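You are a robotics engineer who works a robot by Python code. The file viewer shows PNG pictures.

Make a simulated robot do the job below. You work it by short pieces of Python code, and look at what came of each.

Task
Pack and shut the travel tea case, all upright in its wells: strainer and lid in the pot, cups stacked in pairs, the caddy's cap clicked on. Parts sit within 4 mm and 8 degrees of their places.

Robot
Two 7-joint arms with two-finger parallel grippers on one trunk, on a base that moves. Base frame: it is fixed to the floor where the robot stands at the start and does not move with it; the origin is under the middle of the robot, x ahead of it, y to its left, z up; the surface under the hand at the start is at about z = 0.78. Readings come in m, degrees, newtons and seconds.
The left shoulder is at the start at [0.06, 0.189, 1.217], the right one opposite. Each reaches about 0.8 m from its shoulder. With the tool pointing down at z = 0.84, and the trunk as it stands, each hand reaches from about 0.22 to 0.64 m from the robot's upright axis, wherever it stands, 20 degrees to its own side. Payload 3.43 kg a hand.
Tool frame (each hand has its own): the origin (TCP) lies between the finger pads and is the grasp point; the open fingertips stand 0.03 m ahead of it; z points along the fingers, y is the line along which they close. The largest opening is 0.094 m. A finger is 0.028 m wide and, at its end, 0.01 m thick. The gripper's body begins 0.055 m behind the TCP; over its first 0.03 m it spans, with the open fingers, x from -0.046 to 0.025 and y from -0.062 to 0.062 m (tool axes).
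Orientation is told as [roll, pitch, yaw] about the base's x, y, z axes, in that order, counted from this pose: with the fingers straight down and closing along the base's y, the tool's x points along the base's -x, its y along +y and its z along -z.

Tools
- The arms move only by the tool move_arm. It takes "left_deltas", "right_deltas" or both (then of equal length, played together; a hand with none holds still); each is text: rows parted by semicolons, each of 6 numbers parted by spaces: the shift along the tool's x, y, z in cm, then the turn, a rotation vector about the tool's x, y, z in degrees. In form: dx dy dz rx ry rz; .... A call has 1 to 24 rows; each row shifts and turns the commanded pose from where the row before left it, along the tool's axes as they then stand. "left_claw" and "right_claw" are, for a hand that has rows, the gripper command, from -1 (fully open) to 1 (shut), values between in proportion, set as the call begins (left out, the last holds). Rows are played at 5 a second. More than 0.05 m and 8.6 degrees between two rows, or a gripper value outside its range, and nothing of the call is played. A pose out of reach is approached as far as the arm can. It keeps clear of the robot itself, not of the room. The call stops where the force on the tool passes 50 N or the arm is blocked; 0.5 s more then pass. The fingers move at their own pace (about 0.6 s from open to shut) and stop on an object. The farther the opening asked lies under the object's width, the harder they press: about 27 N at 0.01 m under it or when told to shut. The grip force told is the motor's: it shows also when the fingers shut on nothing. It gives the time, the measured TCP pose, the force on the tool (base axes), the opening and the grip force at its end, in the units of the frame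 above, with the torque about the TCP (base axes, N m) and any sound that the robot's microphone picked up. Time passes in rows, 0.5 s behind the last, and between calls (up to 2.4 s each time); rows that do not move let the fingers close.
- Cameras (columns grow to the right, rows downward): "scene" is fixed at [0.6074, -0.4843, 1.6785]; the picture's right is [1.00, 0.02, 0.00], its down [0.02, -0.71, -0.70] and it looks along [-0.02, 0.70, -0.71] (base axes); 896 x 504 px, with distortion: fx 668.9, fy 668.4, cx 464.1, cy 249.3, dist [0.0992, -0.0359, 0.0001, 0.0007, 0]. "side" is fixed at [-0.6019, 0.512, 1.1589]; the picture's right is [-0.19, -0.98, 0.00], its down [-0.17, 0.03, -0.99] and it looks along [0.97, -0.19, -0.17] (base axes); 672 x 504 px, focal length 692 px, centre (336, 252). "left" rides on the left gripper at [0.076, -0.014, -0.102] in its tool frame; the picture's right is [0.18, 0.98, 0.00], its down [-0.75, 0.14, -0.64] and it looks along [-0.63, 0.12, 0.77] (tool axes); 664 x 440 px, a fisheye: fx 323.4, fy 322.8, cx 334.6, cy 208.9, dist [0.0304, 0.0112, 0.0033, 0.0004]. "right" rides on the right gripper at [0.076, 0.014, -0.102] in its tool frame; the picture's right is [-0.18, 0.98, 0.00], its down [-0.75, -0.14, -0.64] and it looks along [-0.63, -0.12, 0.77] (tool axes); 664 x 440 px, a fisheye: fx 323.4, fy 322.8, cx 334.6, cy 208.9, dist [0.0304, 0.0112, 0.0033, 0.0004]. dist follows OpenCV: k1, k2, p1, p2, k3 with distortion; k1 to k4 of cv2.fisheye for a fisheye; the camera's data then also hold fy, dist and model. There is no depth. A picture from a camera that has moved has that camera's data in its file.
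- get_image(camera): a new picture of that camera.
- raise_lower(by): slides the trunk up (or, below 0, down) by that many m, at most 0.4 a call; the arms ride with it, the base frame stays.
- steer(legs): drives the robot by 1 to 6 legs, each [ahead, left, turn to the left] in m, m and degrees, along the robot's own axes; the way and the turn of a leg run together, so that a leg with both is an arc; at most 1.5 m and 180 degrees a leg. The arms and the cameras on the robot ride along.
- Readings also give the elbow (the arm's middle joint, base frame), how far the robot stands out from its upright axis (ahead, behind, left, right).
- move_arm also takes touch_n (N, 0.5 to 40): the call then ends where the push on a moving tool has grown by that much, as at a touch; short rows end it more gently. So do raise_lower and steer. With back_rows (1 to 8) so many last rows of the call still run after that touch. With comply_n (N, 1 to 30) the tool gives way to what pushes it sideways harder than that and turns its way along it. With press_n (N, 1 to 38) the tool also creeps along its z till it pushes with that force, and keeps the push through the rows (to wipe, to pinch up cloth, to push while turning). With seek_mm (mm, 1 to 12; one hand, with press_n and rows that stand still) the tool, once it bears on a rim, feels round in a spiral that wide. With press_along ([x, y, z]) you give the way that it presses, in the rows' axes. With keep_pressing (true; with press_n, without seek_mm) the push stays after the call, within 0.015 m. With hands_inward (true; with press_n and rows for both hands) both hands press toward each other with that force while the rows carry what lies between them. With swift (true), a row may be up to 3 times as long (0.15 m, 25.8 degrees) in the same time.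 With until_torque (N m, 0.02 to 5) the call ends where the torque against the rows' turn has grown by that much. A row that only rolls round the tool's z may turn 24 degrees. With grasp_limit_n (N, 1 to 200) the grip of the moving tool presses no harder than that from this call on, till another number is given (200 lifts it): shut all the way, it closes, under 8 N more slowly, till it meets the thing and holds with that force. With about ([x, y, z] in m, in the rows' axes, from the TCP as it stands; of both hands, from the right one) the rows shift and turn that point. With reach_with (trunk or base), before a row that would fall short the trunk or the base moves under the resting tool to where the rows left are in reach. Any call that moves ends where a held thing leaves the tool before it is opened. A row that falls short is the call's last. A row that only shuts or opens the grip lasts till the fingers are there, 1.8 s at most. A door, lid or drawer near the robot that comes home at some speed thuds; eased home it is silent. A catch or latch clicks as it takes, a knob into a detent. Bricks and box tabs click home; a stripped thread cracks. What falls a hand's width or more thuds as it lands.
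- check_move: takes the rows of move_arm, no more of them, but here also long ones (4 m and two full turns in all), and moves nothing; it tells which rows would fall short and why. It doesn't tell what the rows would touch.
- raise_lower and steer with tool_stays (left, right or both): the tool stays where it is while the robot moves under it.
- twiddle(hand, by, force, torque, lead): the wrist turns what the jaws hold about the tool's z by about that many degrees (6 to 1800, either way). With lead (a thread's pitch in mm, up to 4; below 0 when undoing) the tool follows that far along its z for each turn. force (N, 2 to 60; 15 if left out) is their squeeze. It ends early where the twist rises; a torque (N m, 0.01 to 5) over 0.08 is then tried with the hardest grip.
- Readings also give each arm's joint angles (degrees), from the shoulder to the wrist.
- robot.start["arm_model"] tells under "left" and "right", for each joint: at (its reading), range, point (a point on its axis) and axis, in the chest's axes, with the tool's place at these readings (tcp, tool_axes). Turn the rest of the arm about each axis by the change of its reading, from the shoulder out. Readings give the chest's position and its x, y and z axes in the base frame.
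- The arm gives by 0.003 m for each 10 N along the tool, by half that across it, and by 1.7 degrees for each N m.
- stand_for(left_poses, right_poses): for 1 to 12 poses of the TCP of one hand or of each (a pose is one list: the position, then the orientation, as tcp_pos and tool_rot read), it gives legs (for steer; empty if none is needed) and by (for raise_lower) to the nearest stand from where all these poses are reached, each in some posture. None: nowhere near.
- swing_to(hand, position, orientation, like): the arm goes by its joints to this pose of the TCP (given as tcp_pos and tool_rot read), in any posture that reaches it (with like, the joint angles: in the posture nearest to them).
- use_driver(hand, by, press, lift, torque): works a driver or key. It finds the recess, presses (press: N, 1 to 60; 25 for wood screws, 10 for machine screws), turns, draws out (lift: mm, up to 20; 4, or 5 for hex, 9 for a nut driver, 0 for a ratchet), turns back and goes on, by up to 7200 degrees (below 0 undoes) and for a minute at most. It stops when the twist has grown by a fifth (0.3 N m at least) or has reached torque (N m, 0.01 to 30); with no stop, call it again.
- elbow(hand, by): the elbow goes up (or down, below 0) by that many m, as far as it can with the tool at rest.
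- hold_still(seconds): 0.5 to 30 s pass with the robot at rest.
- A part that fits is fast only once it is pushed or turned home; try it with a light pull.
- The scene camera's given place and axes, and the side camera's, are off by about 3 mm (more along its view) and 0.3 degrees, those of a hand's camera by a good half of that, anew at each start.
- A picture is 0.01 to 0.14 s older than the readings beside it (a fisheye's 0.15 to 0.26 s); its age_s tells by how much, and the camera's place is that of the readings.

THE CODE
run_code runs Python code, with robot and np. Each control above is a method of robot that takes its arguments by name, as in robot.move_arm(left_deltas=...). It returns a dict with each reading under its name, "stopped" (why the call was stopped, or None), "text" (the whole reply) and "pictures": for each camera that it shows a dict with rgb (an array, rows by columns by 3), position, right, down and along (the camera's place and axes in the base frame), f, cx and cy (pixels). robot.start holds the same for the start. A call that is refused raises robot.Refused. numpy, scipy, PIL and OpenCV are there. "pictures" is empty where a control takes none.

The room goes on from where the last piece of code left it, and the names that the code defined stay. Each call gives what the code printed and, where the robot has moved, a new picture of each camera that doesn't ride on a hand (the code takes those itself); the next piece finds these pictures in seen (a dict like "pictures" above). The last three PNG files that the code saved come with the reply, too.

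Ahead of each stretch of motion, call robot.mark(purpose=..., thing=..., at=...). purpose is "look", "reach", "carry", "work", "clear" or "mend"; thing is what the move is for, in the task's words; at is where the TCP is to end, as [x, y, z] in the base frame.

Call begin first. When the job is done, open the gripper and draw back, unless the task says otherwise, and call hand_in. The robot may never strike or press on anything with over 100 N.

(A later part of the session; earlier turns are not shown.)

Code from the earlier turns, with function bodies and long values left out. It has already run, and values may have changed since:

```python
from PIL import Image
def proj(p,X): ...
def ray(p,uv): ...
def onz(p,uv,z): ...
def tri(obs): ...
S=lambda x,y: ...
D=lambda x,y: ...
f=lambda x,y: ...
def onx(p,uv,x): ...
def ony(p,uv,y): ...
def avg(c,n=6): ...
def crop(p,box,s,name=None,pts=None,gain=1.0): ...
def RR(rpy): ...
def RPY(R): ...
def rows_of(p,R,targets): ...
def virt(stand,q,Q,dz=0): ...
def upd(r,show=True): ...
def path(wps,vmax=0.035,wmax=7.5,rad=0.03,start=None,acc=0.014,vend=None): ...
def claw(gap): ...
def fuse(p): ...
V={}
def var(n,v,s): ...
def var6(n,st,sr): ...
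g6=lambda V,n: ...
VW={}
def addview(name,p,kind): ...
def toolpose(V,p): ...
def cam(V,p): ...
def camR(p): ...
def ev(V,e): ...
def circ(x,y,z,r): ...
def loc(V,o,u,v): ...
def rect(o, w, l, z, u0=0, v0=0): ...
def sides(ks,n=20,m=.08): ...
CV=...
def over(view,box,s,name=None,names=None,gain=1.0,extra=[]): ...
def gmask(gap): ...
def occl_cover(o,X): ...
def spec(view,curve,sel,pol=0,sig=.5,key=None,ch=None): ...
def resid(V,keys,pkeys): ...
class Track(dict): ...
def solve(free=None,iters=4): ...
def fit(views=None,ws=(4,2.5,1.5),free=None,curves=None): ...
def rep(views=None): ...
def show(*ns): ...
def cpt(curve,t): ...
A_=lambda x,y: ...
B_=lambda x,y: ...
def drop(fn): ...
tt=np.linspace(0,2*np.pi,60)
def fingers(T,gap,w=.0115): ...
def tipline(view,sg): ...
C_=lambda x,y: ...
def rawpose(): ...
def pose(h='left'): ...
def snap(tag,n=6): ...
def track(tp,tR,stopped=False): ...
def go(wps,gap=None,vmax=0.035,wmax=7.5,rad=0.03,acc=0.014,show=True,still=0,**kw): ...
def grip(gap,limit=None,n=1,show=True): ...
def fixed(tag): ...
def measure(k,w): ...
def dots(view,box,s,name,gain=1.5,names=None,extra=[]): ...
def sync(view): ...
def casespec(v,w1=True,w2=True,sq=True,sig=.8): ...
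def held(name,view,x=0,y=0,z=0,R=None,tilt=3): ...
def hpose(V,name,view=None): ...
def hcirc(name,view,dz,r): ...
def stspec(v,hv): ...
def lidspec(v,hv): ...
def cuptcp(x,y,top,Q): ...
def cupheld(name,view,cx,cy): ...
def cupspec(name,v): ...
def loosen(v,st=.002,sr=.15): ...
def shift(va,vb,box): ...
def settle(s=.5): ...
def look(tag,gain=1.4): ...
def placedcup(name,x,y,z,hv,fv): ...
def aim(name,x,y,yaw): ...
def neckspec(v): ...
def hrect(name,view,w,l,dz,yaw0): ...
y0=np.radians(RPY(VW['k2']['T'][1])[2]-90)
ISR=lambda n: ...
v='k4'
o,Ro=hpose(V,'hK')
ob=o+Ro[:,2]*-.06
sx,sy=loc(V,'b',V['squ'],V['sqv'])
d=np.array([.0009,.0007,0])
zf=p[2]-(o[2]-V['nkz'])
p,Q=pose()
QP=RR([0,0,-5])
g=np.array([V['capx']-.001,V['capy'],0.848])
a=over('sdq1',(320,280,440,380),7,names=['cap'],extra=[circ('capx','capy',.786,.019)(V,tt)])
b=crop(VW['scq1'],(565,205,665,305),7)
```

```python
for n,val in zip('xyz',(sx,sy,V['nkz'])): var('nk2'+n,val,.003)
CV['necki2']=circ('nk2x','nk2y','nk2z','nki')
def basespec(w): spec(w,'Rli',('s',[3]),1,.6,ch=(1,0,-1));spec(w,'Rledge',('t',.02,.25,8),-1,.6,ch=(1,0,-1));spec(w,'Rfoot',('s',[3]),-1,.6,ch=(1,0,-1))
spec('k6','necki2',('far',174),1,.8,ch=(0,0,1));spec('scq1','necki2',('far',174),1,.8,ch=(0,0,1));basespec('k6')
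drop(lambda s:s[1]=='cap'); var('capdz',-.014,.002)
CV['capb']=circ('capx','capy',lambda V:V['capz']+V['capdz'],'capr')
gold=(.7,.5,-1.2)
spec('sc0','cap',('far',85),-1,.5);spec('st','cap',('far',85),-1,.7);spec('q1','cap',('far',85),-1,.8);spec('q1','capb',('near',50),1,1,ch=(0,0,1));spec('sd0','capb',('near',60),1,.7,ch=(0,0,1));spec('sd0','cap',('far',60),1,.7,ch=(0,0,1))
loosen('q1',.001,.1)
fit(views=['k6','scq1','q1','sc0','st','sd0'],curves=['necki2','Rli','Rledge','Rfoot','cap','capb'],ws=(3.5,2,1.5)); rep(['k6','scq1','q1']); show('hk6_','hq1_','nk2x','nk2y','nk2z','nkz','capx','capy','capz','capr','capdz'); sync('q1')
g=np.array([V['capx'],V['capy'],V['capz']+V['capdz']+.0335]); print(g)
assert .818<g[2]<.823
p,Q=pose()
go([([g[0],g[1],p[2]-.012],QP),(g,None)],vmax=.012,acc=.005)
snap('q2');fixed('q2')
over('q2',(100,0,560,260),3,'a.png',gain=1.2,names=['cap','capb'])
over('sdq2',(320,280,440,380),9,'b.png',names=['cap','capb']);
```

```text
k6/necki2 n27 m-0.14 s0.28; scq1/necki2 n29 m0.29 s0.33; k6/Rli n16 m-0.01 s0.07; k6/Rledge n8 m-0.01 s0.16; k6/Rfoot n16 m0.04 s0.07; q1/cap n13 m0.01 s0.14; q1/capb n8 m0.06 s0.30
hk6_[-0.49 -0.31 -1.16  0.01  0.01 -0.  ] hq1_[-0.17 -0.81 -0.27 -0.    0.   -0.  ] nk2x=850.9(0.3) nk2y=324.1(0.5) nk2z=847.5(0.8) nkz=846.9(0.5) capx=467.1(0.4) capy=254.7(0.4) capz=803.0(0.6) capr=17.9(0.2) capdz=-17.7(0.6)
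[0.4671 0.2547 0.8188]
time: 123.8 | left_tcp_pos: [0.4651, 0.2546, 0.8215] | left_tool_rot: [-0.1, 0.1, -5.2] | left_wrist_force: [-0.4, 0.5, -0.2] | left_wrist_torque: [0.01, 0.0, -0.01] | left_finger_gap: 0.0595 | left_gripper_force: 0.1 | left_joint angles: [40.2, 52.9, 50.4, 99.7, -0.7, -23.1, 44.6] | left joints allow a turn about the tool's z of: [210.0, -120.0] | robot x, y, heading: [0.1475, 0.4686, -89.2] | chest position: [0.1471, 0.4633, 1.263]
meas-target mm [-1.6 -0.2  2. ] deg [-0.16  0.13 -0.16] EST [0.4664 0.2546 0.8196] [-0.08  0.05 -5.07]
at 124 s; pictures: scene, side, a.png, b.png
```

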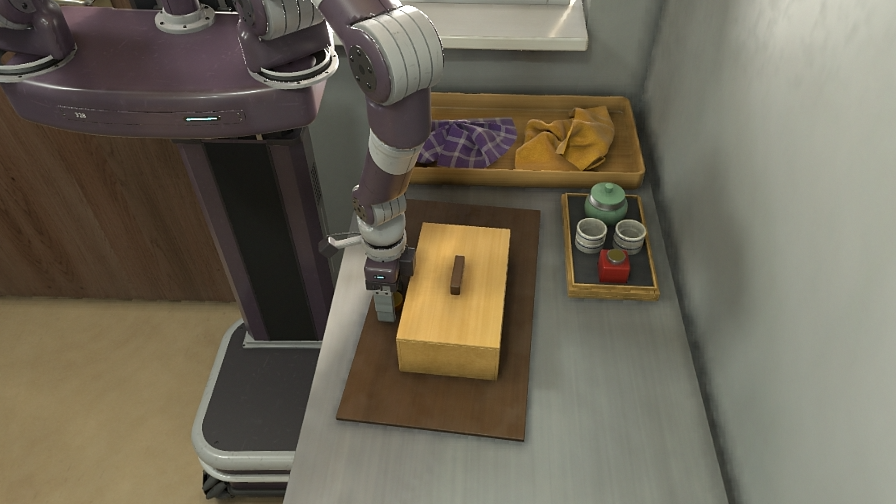

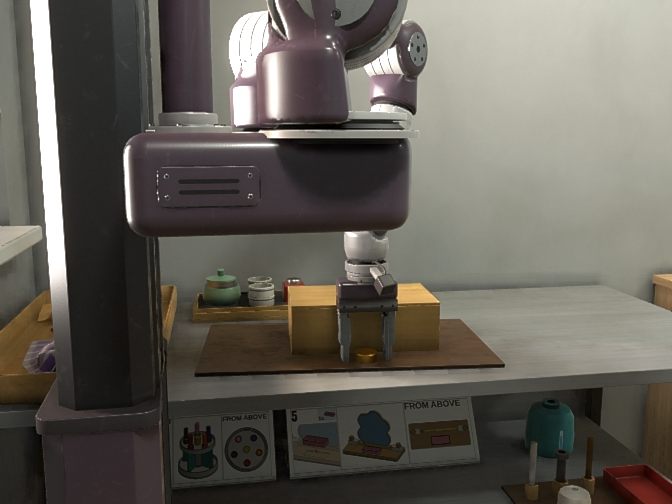

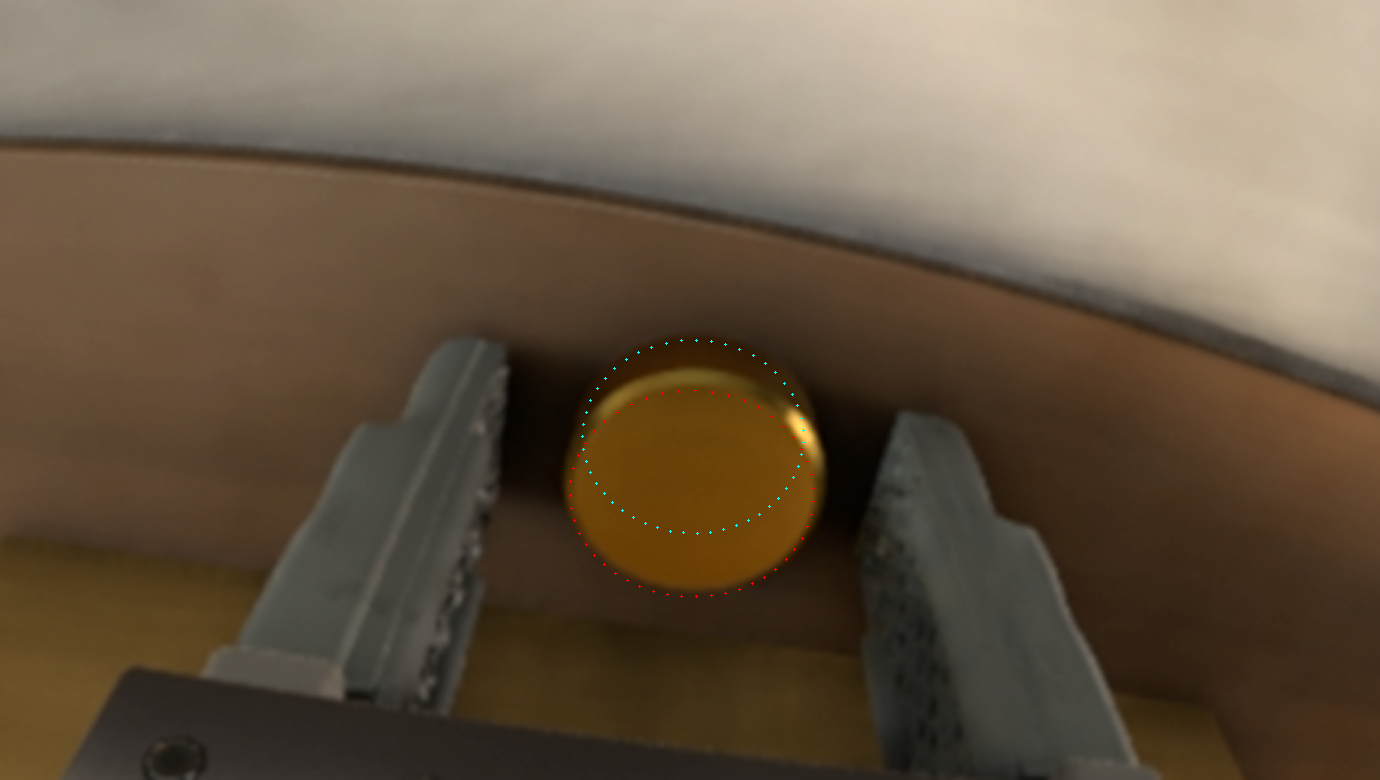

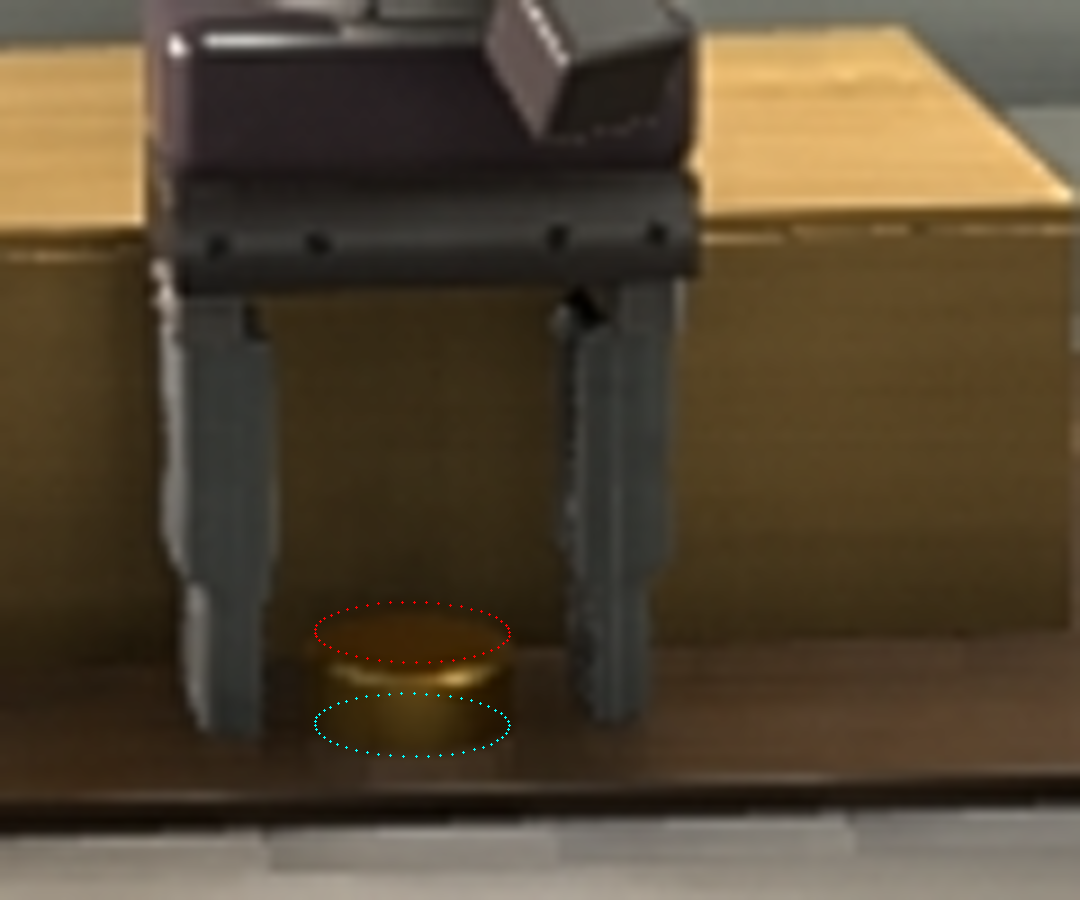

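```python
grip(0,limit=40)
snap('q3');fixed('q3')
var('capr',.0192,.0002);var('capdz',-.0135,.001);V['capz']=.8005;V['capx']+=.0005
drop(lambda s:s[1]=='cap' and s[0]=='sd0')
spec('q1','cap',('arc',85,105),-1,.6);spec('q1','cap',('arc',-105,-85),-1,.6)
fit(views=['q1','sc0','st','sd0'],curves=['cap','capb'],ws=(3,2,1.5)); rep(['q1']); show('hq1_','capx','capy','capz','capr','capdz')
p,Q=pose(); o=Q.T@(np.array([V['capx'],V['capy'],V['capz']])-p); held('hP','q3',o[0],0,o[2],tilt=1.0); var('hPz',o[2],.001)
def capspec(v):
    CV['Hp'+v]=hcirc('hP',v,0,'capr');CV['Hpb'+v]=hcirc('hP',v,'capdz','capr'); spec(v,'Hp'+v,('far',50),-1,.8,ch=(1,.3,-1.3));spec(v,'Hpb'+v,('near',50),1,1,ch=(0,0,1))
capspec('q3');fit(views=['q3'],ws=(5,2,1.5)); rep(['q3']); show('hPx','hPy','hPz','hPra','hPpa')
dots('q3',(230,70,440,240),6,'a.png',gain=1.5)
crop(VW['sdq3'],(330,320,410,375),14,'b.png');
```

```text
time: 125.0 | left_tcp_pos: [0.4665, 0.2545, 0.8206] | left_tool_rot: [0.0, 0.2, -5.0] | left_wrist_force: [-0.2, 0.3, -0.5] | left_mean force: [-0.02, -0.1, 0.11] | left_wrist_torque: [0.04, -0.01, 0.02] | left_finger_gap: 0.038 | left_gripper_force: 26.9 | left_joint angles: [40.2, 52.9, 50.3, 99.8, -0.5, -22.9, 44.4] | left joints allow a turn about the tool's z of: [210.0, -120.0] | robot x, y, heading: [0.1475, 0.4686, -89.2] | chest position: [0.1471, 0.4633, 1.263]
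meas-target mm [ 0.1 -0.2  0.3] deg [0.06 0.16 0.01] EST [0.4664 0.2545 0.8198] [-0.06  0.11 -5.07]
q1/cap n14 m0.03 s0.50; q1/capb n7 m0.21 s0.18; q1/cap n3 m-0.12 s0.05; q1/cap n3 m-0.72 s0.97
hq1_[-1.06 -0.4  -0.15 -0.    0.01 -0.  ] capx=467.1(0.4) capy=255.3(0.4) capz=799.6(0.6) capr=19.1(0.1) capdz=-13.4(0.5)
q3/Hpq3 n8 m-0.07 s0.16; q3/Hpbq3 n7 m-0.20 s0.58
hPx=-0.8(0.5) hPy=-0.2(0.3) hPz=19.7(0.7) hPra=-0.0(1.0) hPpa=-0.3(1.0)
at 125 s; pictures: scene, side, a.png, b.png
```

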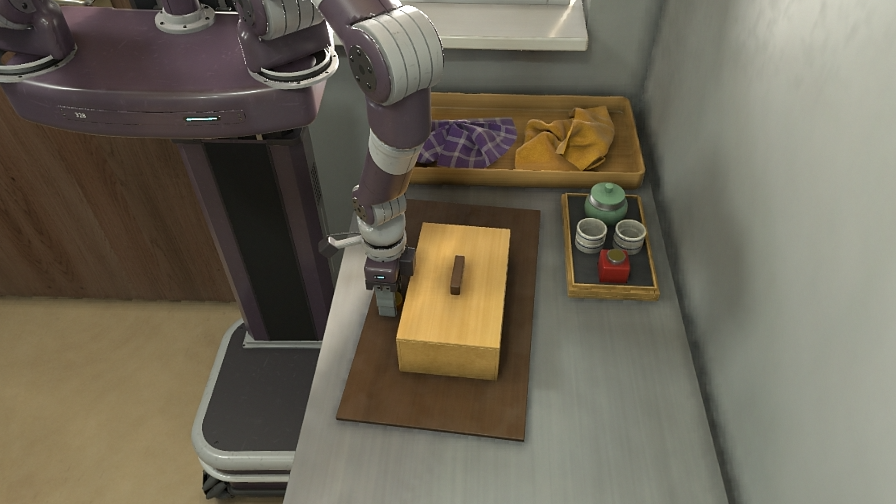

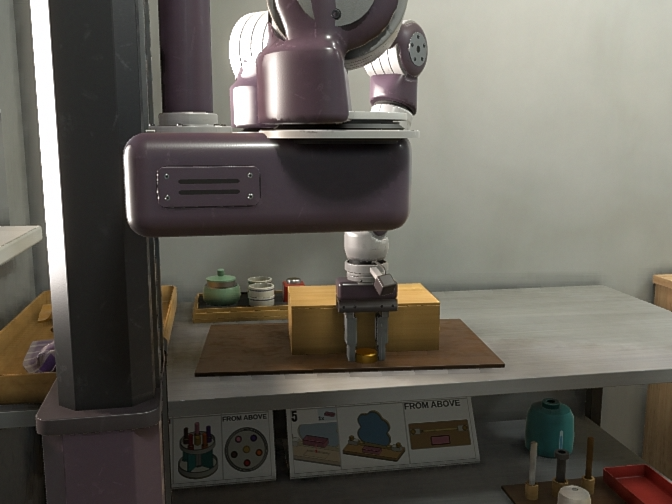

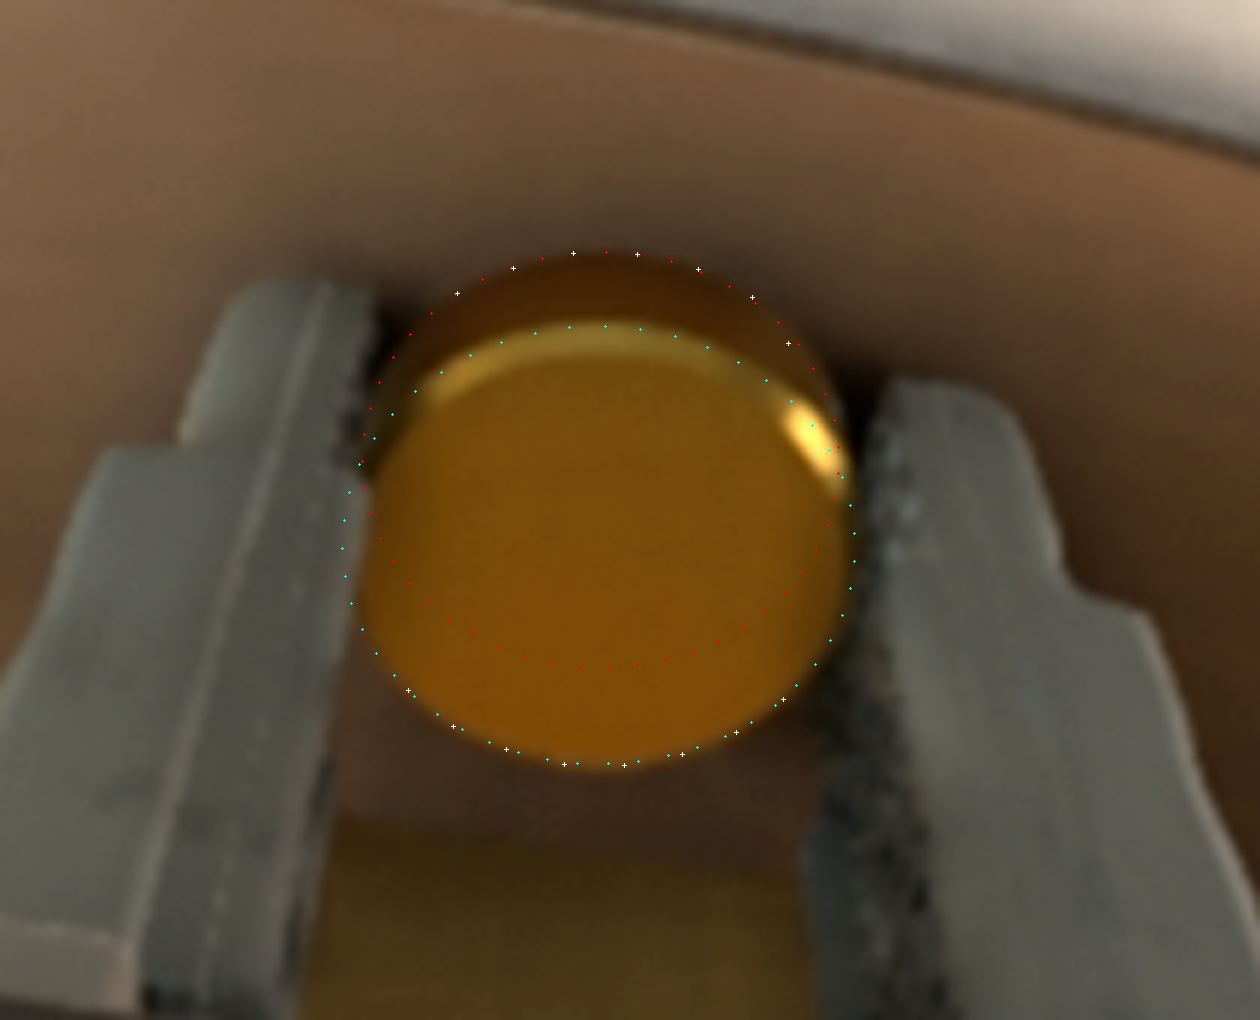

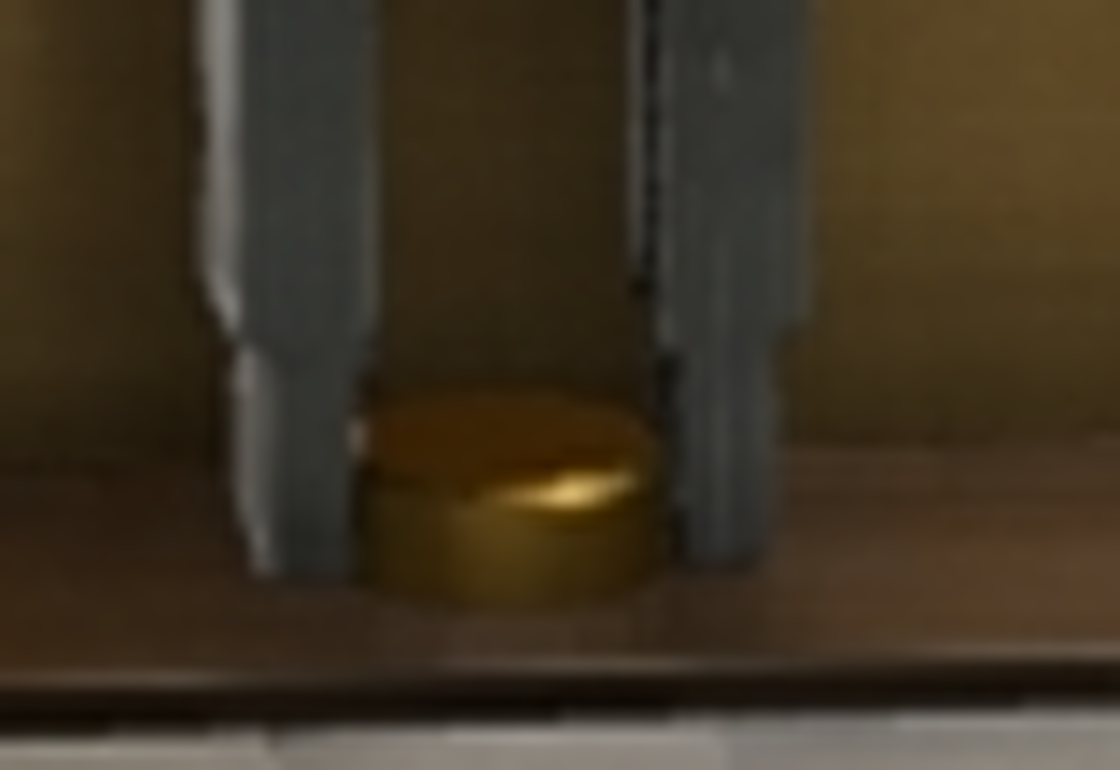

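```python
p,Q=pose(); tgt,Q2=aim('hP',V['nk2x'],V['nk2y'],87)
robot.mark(purpose='carry',thing="caddy's cap",at=[tgt[0],tgt[1],0.873])
go([([p[0],p[1],0.95],None),([tgt[0]-.001,tgt[1],0.945],Q2),([tgt[0]-.001,tgt[1],0.905],None)],rad=.03,vmax=.038,still=2)
snap('q4');fixed('q4');capspec('q4')
over('q4',(100,0,560,260),3,'a.png',names=['Hpq4','Hpbq4','necki2','Rli','Rfoot','Rledge'],gain=1.3)
a=over('sdq4',(260,235,330,300),12,names=['Hpq4','Hpbq4','necki2']);b=over('scq4',(585,222,655,287),12,names=['Hpq4','Hpbq4','necki2']);Image.fromarray(np.hstack([a,b])).save('b.png')
```

```text
time: 129.8 | left_tcp_pos: [0.8504, 0.3249, 0.9052] | left_tool_rot: [-0.3, 0.2, 87.0] | left_wrist_force: [-0.3, 0.3, -0.8] | left_mean force: [-0.18, 0.23, -0.59] | left_wrist_torque: [-0.04, -0.01, -0.03] | left_finger_gap: 0.038 | left_gripper_force: 27.6 | left_joint angles: [80.2, 73.3, 10.5, 54.8, 0.4, 41.1, 95.9] | left joints allow a turn about the tool's z of: [270.0, -70.0] | robot x, y, heading: [0.1475, 0.4686, -89.2] | chest position: [0.1481, 0.4636, 1.2624]
meas-target mm [ 0.9  1.5 -0.2] deg [-0.06 -0.19  0.07] EST [0.8503 0.3244 0.9049] [-0.21  0.15 87.05]
at 130 s; pictures: scene, side, a.png, b.png
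```

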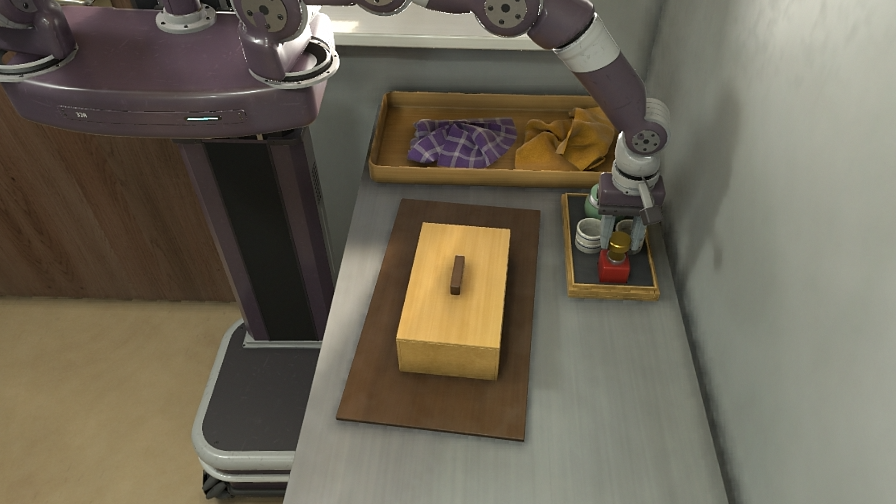

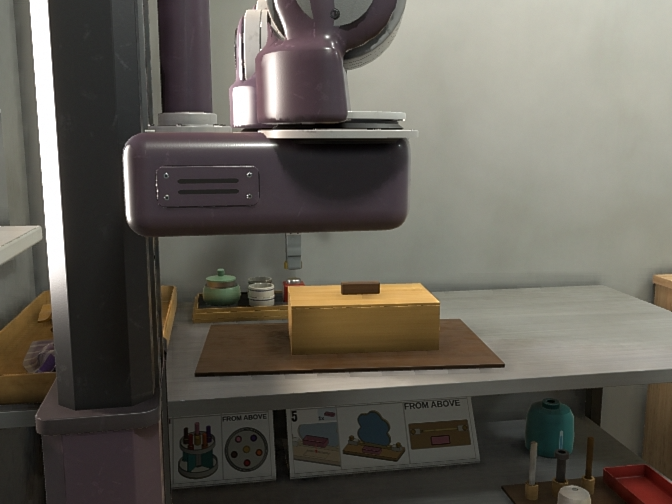

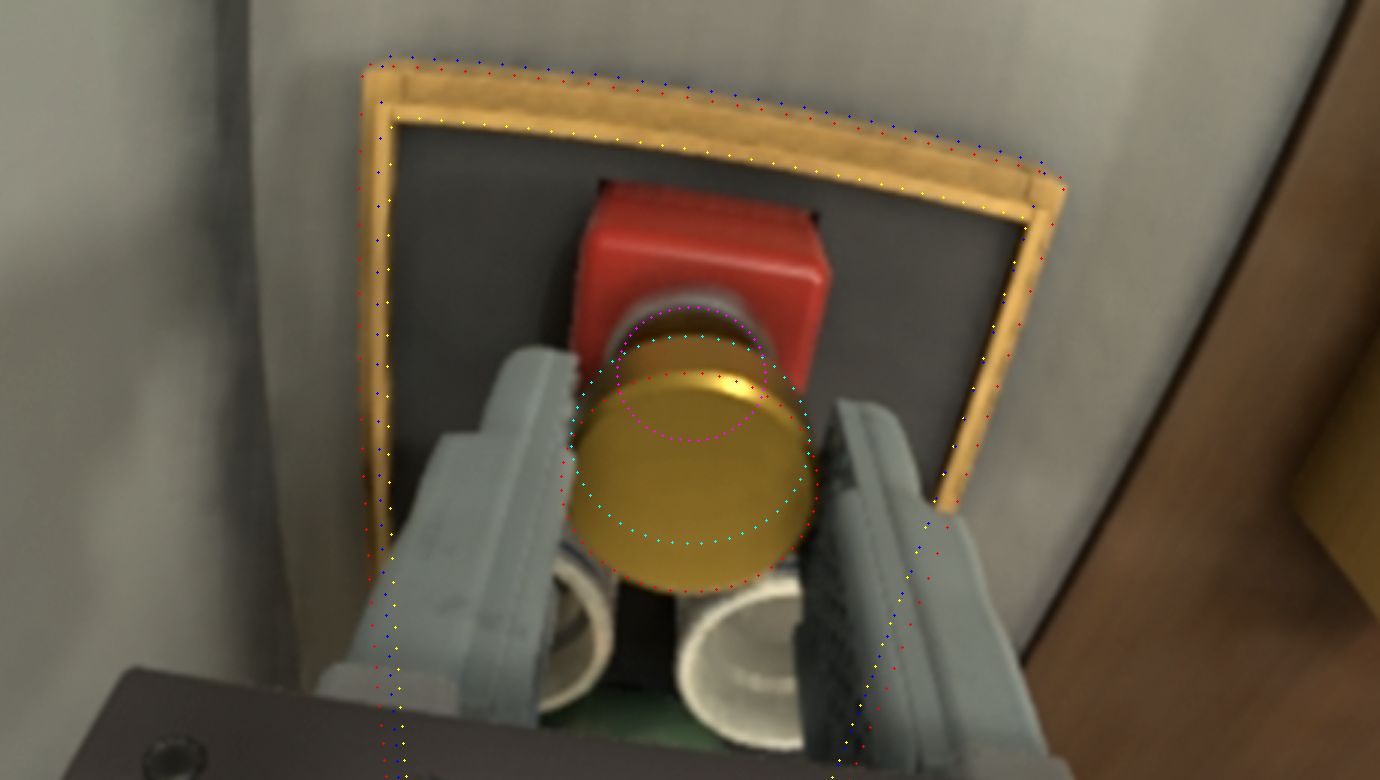

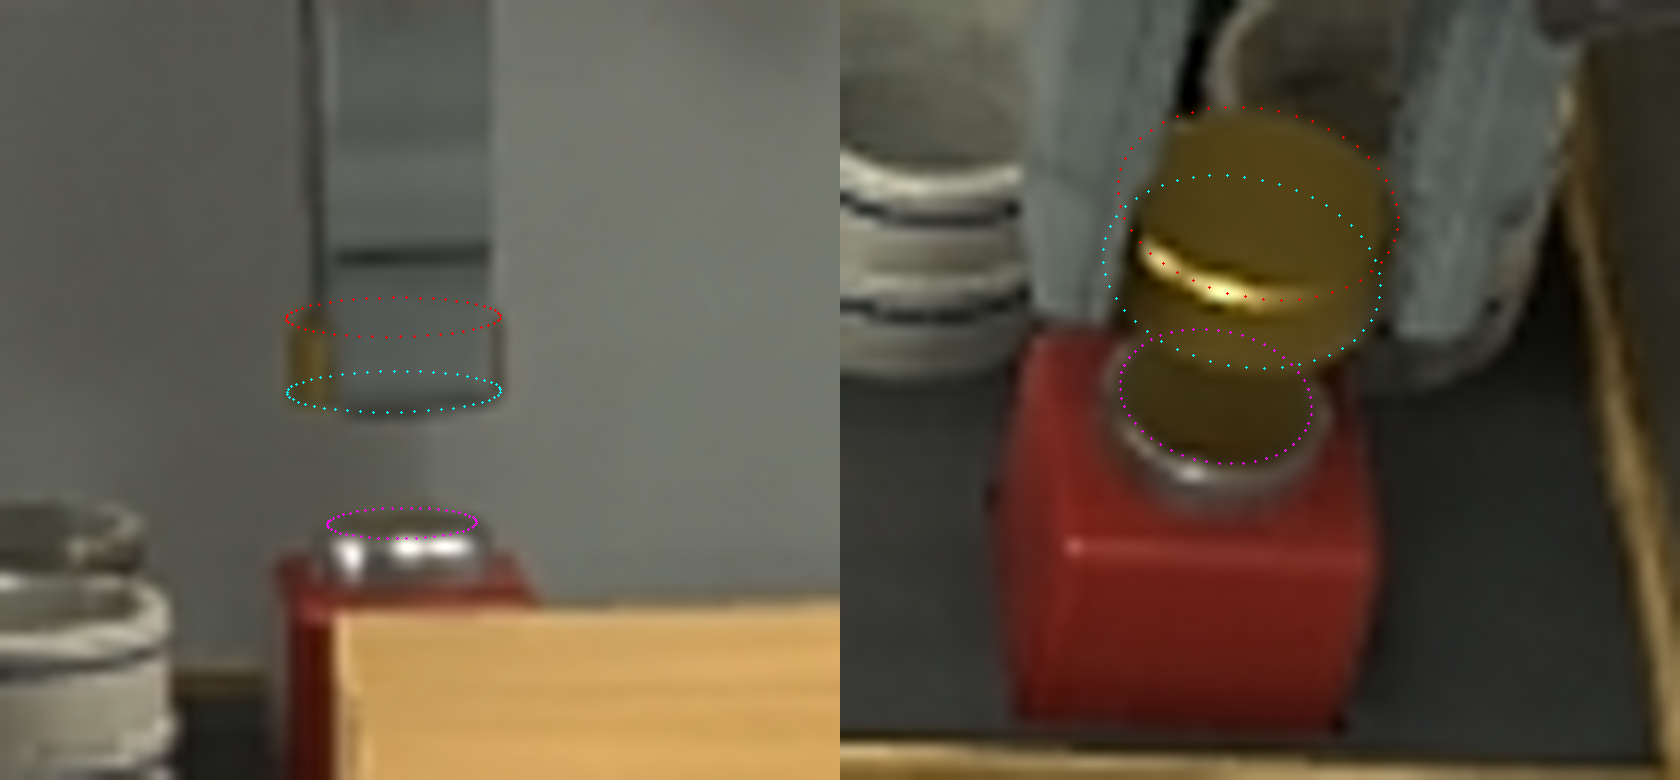

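```python
v='q4';loosen(v,.001,.1);basespec(v)
drop(lambda s:s[1]=='Hpbq4'); spec(v,'Hpbq4',('near',28),-1,.8)
spec(v,'necki2',('near',50),1,1.2,ch=(0,0,1));spec('scq4','Hpbq4',('near',25),-1,.6);spec('scq4','Hpq4',('arc',-60,20),-1,.6,ch=(1,.3,-1.3))
for w in('k3','k4','k6','q4'): spec(w,'Rledge',('t',2.8,2.98,8),-1,.6,ch=(1,0,-1))
fit(views=[v,'scq4','k3','k4','k6'],ws=(3,2,1.5)); rep([v,'scq4']); show('hq4_','hPx','hPy','hPz','hPra','hPpa','nk2x','nk2y','nk2z','bow','bol','lez')
sync(v); o,Ro=hpose(V,'hP'); p,Q=pose(); print(o,Ro[:,2],p)
d=np.array([V['nk2x']-o[0]+.0006,V['nk2y']-o[1],0]); zr=p[2]-(o[2]+V['capdz']-V['nk2z']); print('d',d,'rim at',zr)
assert np.abs(d).max()<.003
r=go([(p+d+[0,0,-.012],None),([*(p+d)[:2],zr-.012],None)],vmax=.004,acc=.0015,touch_n=3)
snap('q5');fixed('q5')
crop(VW['q5'],(100,0,560,260),3,'a.png',gain=1.3)
a=crop(VW['sdq5'],(260,235,330,300),12);b=crop(VW['scq5'],(585,222,655,287),12);Image.fromarray(np.hstack([a,b])).save('b.png')
```

```text
q4/Hpq4 n8 m-0.18 s0.19; q4/Rli n16 m0.13 s0.05; q4/Rledge n8 m-0.02 s0.10; q4/Rfoot n16 m0.01 s0.09; q4/Hpbq4 n4 m-0.13 s0.10; q4/necki2 n8 m-0.98 s0.44; scq4/Hpbq4 n4 m0.00 s0.08; scq4/Hpq4 n6 m0.07 s0.09; q4/Rledge n8 m-0.04 s0.16
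hq4_[-0.03 -0.62 -0.21 -0.04 -0.04  0.02] hPx=-0.7(0.4) hPy=-0.2(0.3) hPz=19.6(0.6) hPra=-0.1(1.0) hPpa=-0.4(0.9) nk2x=851.3(0.3) nk2y=323.6(0.5) nk2z=847.5(0.7) bow=77.1(0.7) bol=127.1(0.6) lez=797.2(1.6)
[0.8506 0.3244 0.885 ] [-0.002  -0.0049  1.    ] [0.8503 0.3238 0.9046]
d [ 0.0013 -0.0008  0.    ] rim at 0.8807819647773862
time: 132.3 | left_tcp_pos: [0.8512, 0.3247, 0.8786] | left_tool_rot: [-0.3, 0.2, 87.0] | left_wrist_force: [-0.4, 0.2, 0.4] | left_wrist_torque: [-0.04, 0.01, 0.03] | left_finger_gap: 0.038 | left_gripper_force: 27.4 | left_joint angles: [80.2, 78.6, 9.5, 50.4, 0.4, 41.2, 95.9] | left joints allow a turn about the tool's z of: [270.0, -70.0] | robot x, y, heading: [0.1475, 0.4686, -89.2] | chest position: [0.1479, 0.4636, 1.2624] | stopped in row 10 (left hand): the force on the tool changed by as much as was asked; the commanded pose now lies on the row's line, as far along as the tool got
STOPPED stopped in row 10 (left hand): the force on the tool changed by as much as was asked; the commanded pose now lies on the row's line, as far along as the tool got
meas-target mm [0.2 0.7 9.4] deg [-0.05 -0.03 -0.04] EST [0.8518 0.3235 0.8781] [-0.27  0.22 87.04]
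at 132 s; pictures: scene, side, a.png, b.png
```

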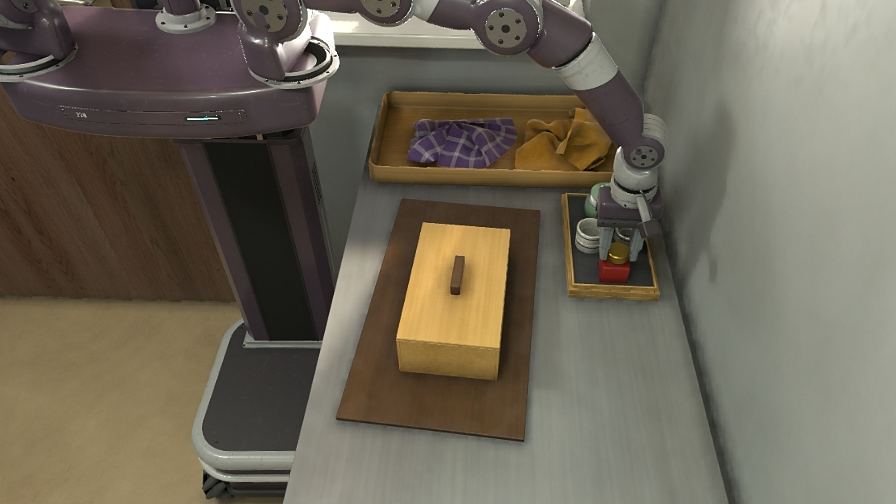

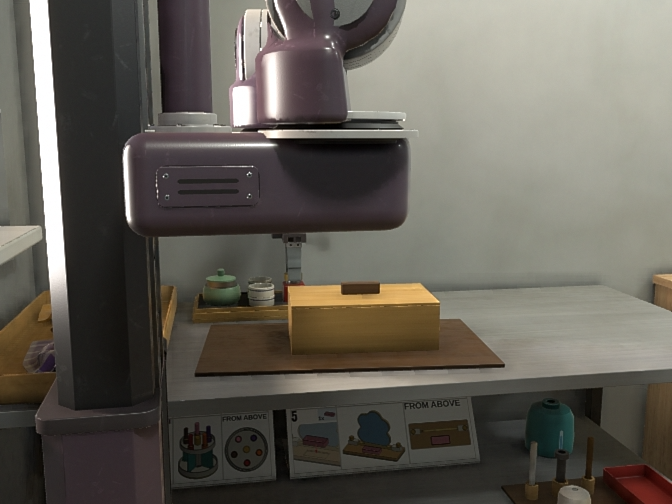

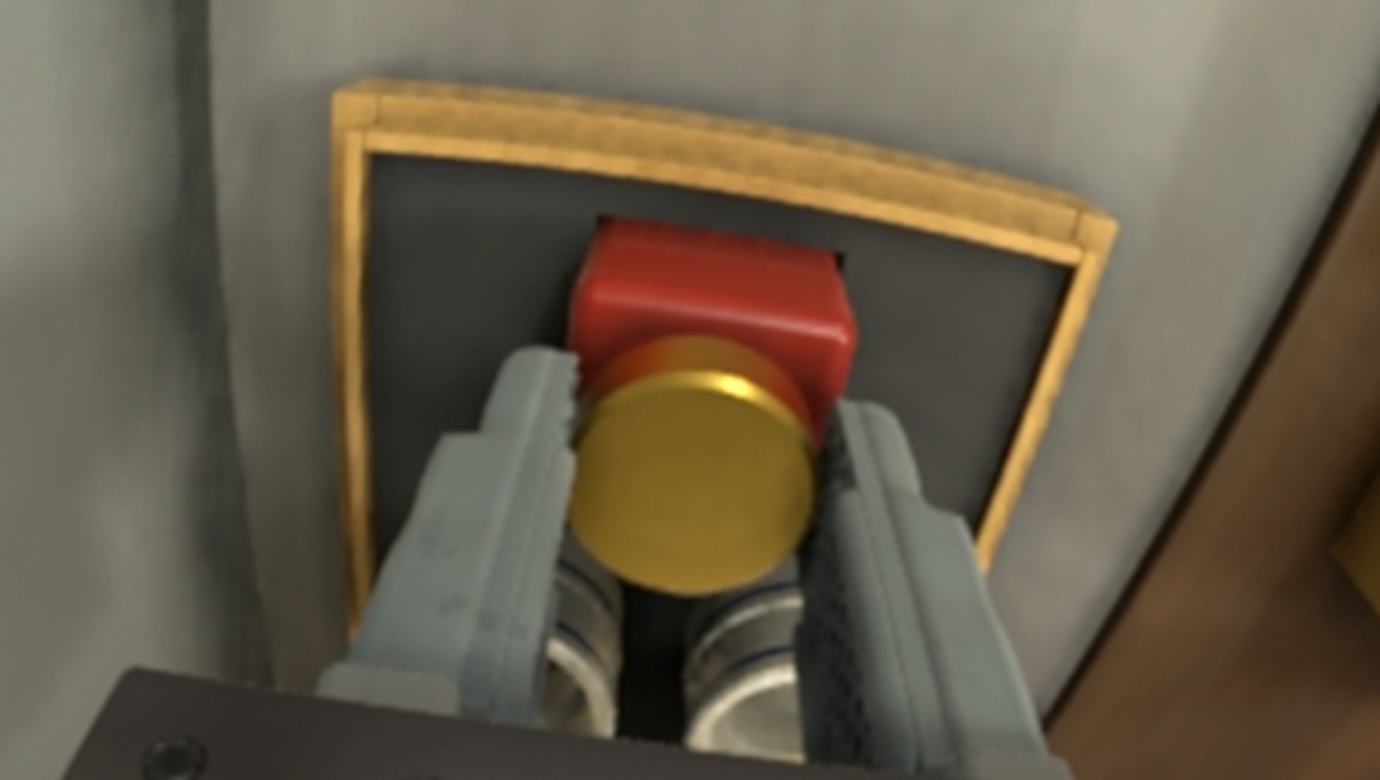

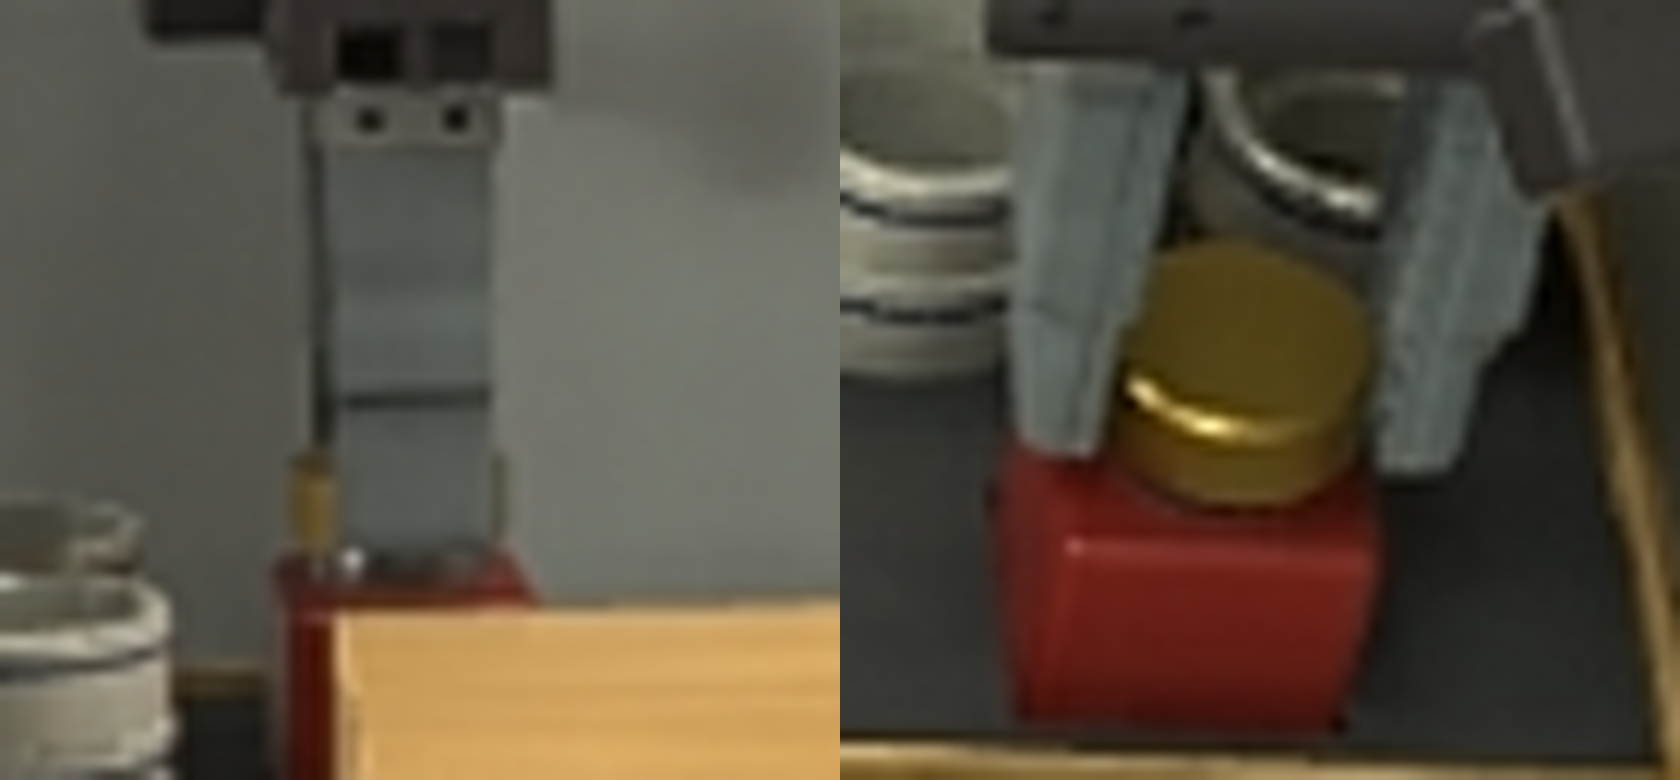

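```python
def capfit(v):
    loosen(v,.001,.1);basespec(v);spec(v,'Rledge',('t',2.8,2.98,8),-1,.6,ch=(1,0,-1))
    CV['Hp'+v]=hcirc('hP',v,0,'capr');CV['Hpb'+v]=hcirc('hP',v,'capdz','capr'); spec(v,'Hp'+v,('far',50),-1,.8,ch=(1,.3,-1.3))
    spec('sc'+v,'Hp'+v,('arc',-60,20),-1,.6,ch=(1,.3,-1.3))
    fit(views=[v,'sc'+v],ws=(4,2,1.5)); rep([v,'sc'+v]); show('h'+v+'_','hPx','hPy','hPz','hPra','hPpa','nk2x','nk2y','nk2z')
    sync(v); o,Ro=hpose(V,'hP'); print('cap',o,'bottom',o[2]+V['capdz'],'off mm',(o[:2]-[V['nk2x'],V['nk2y']])*1000); return o
drop(lambda s:s[0]=='q4' and s[1]=='necki2')
o=capfit('q5')
```

```text
q5/Rli n16 m0.02 s0.07; q5/Rledge n8 m0.02 s0.14; q5/Rfoot n16 m-0.04 s0.06; q5/Rledge n8 m0.02 s0.11; q5/Hpq5 n8 m-0.13 s0.22; scq5/Hpq5 n6 m0.10 s0.16
hq5_[ 0.68 -0.07  0.09  0.   -0.02  0.01] hPx=-0.7(0.4) hPy=-0.2(0.3) hPz=19.6(0.6) hPra=-0.2(1.0) hPpa=-0.4(0.9) nk2x=851.2(0.3) nk2y=324.1(0.5) nk2z=847.0(0.7)
cap [0.8528 0.324  0.8587] bottom 0.8450591307529545 off mm [ 1.5778 -0.1506]
at 132 s; pictures: none, as the robot has not moved
```

```python
p,Q=pose(); d=np.array([-.0013,.0001,0])
robot.mark(purpose='work',thing="caddy's cap",at=[p[0]-.0013,p[1],0.871])
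r=go([(p+d+[0,0,-.0002],None),([*(p+d)[:2],p[2]-.010],None)],vmax=.002,acc=.001,touch_n=6,rad=.0005)
snap('q6');fixed('q6');o=capfit('q6')
def look2(t):
    crop(VW[t],(100,0,560,260),3,'a.png',gain=1.3)
    a=crop(VW['sd'+t],(260,235,330,300),12);b=crop(VW['sc'+t],(585,222,655,287),12);Image.fromarray(np.hstack([a,b])).save('b.png')
look2('q6')
```

```text
time: 134.4 | left_tcp_pos: [0.8506, 0.325, 0.873] | left_tool_rot: [-0.3, 0.2, 87.0] | left_wrist_force: [-1.6, -0.3, 1.3] | left_wrist_torque: [0.03, 0.0, 0.0] | left_finger_gap: 0.038 | left_gripper_force: 27.5 | left_joint angles: [80.2, 79.4, 9.5, 50.0, 0.4, 40.9, 95.9] | left joints allow a turn about the tool's z of: [270.0, -70.0] | robot x, y, heading: [0.1475, 0.4686, -89.2] | chest position: [0.1478, 0.4636, 1.2624] | stopped in row 7 (left hand): the force on the tool changed by as much as was asked; the commanded pose now lies on the row's line, as far along as the tool got
STOPPED stopped in row 7 (left hand): the force on the tool changed by as much as was asked; the commanded pose now lies on the row's line, as far along as the tool got
meas-target mm [-0.6  0.3  4.8] deg [ 0.01  0.02 -0.06] EST [0.8506 0.3236 0.873 ] [-0.27  0.2  87.01]
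q6/Rli n16 m0.03 s0.07; q6/Rledge n8 m0.03 s0.16; q6/Rfoot n16 m-0.04 s0.05; q6/Rledge n8 m0.09 s0.19; q6/Hpq6 n8 m-0.24 s0.18; scq6/Hpq6 n6 m0.06 s0.07
hq6_[ 0.21 -0.08 -0.06  0.01 -0.01  0.02] hPx=-0.7(0.4) hPy=-0.2(0.3) hPz=19.6(0.6) hPra=-0.2(1.0) hPpa=-0.5(0.9) nk2x=851.2(0.3) nk2y=324.1(0.5) nk2z=847.0(0.7)
cap [0.8512 0.3242 0.8534] bottom 0.8397545056111548 off mm [-0.0241  0.0692]
at 134 s; pictures: scene, side, a.png, b.png
```

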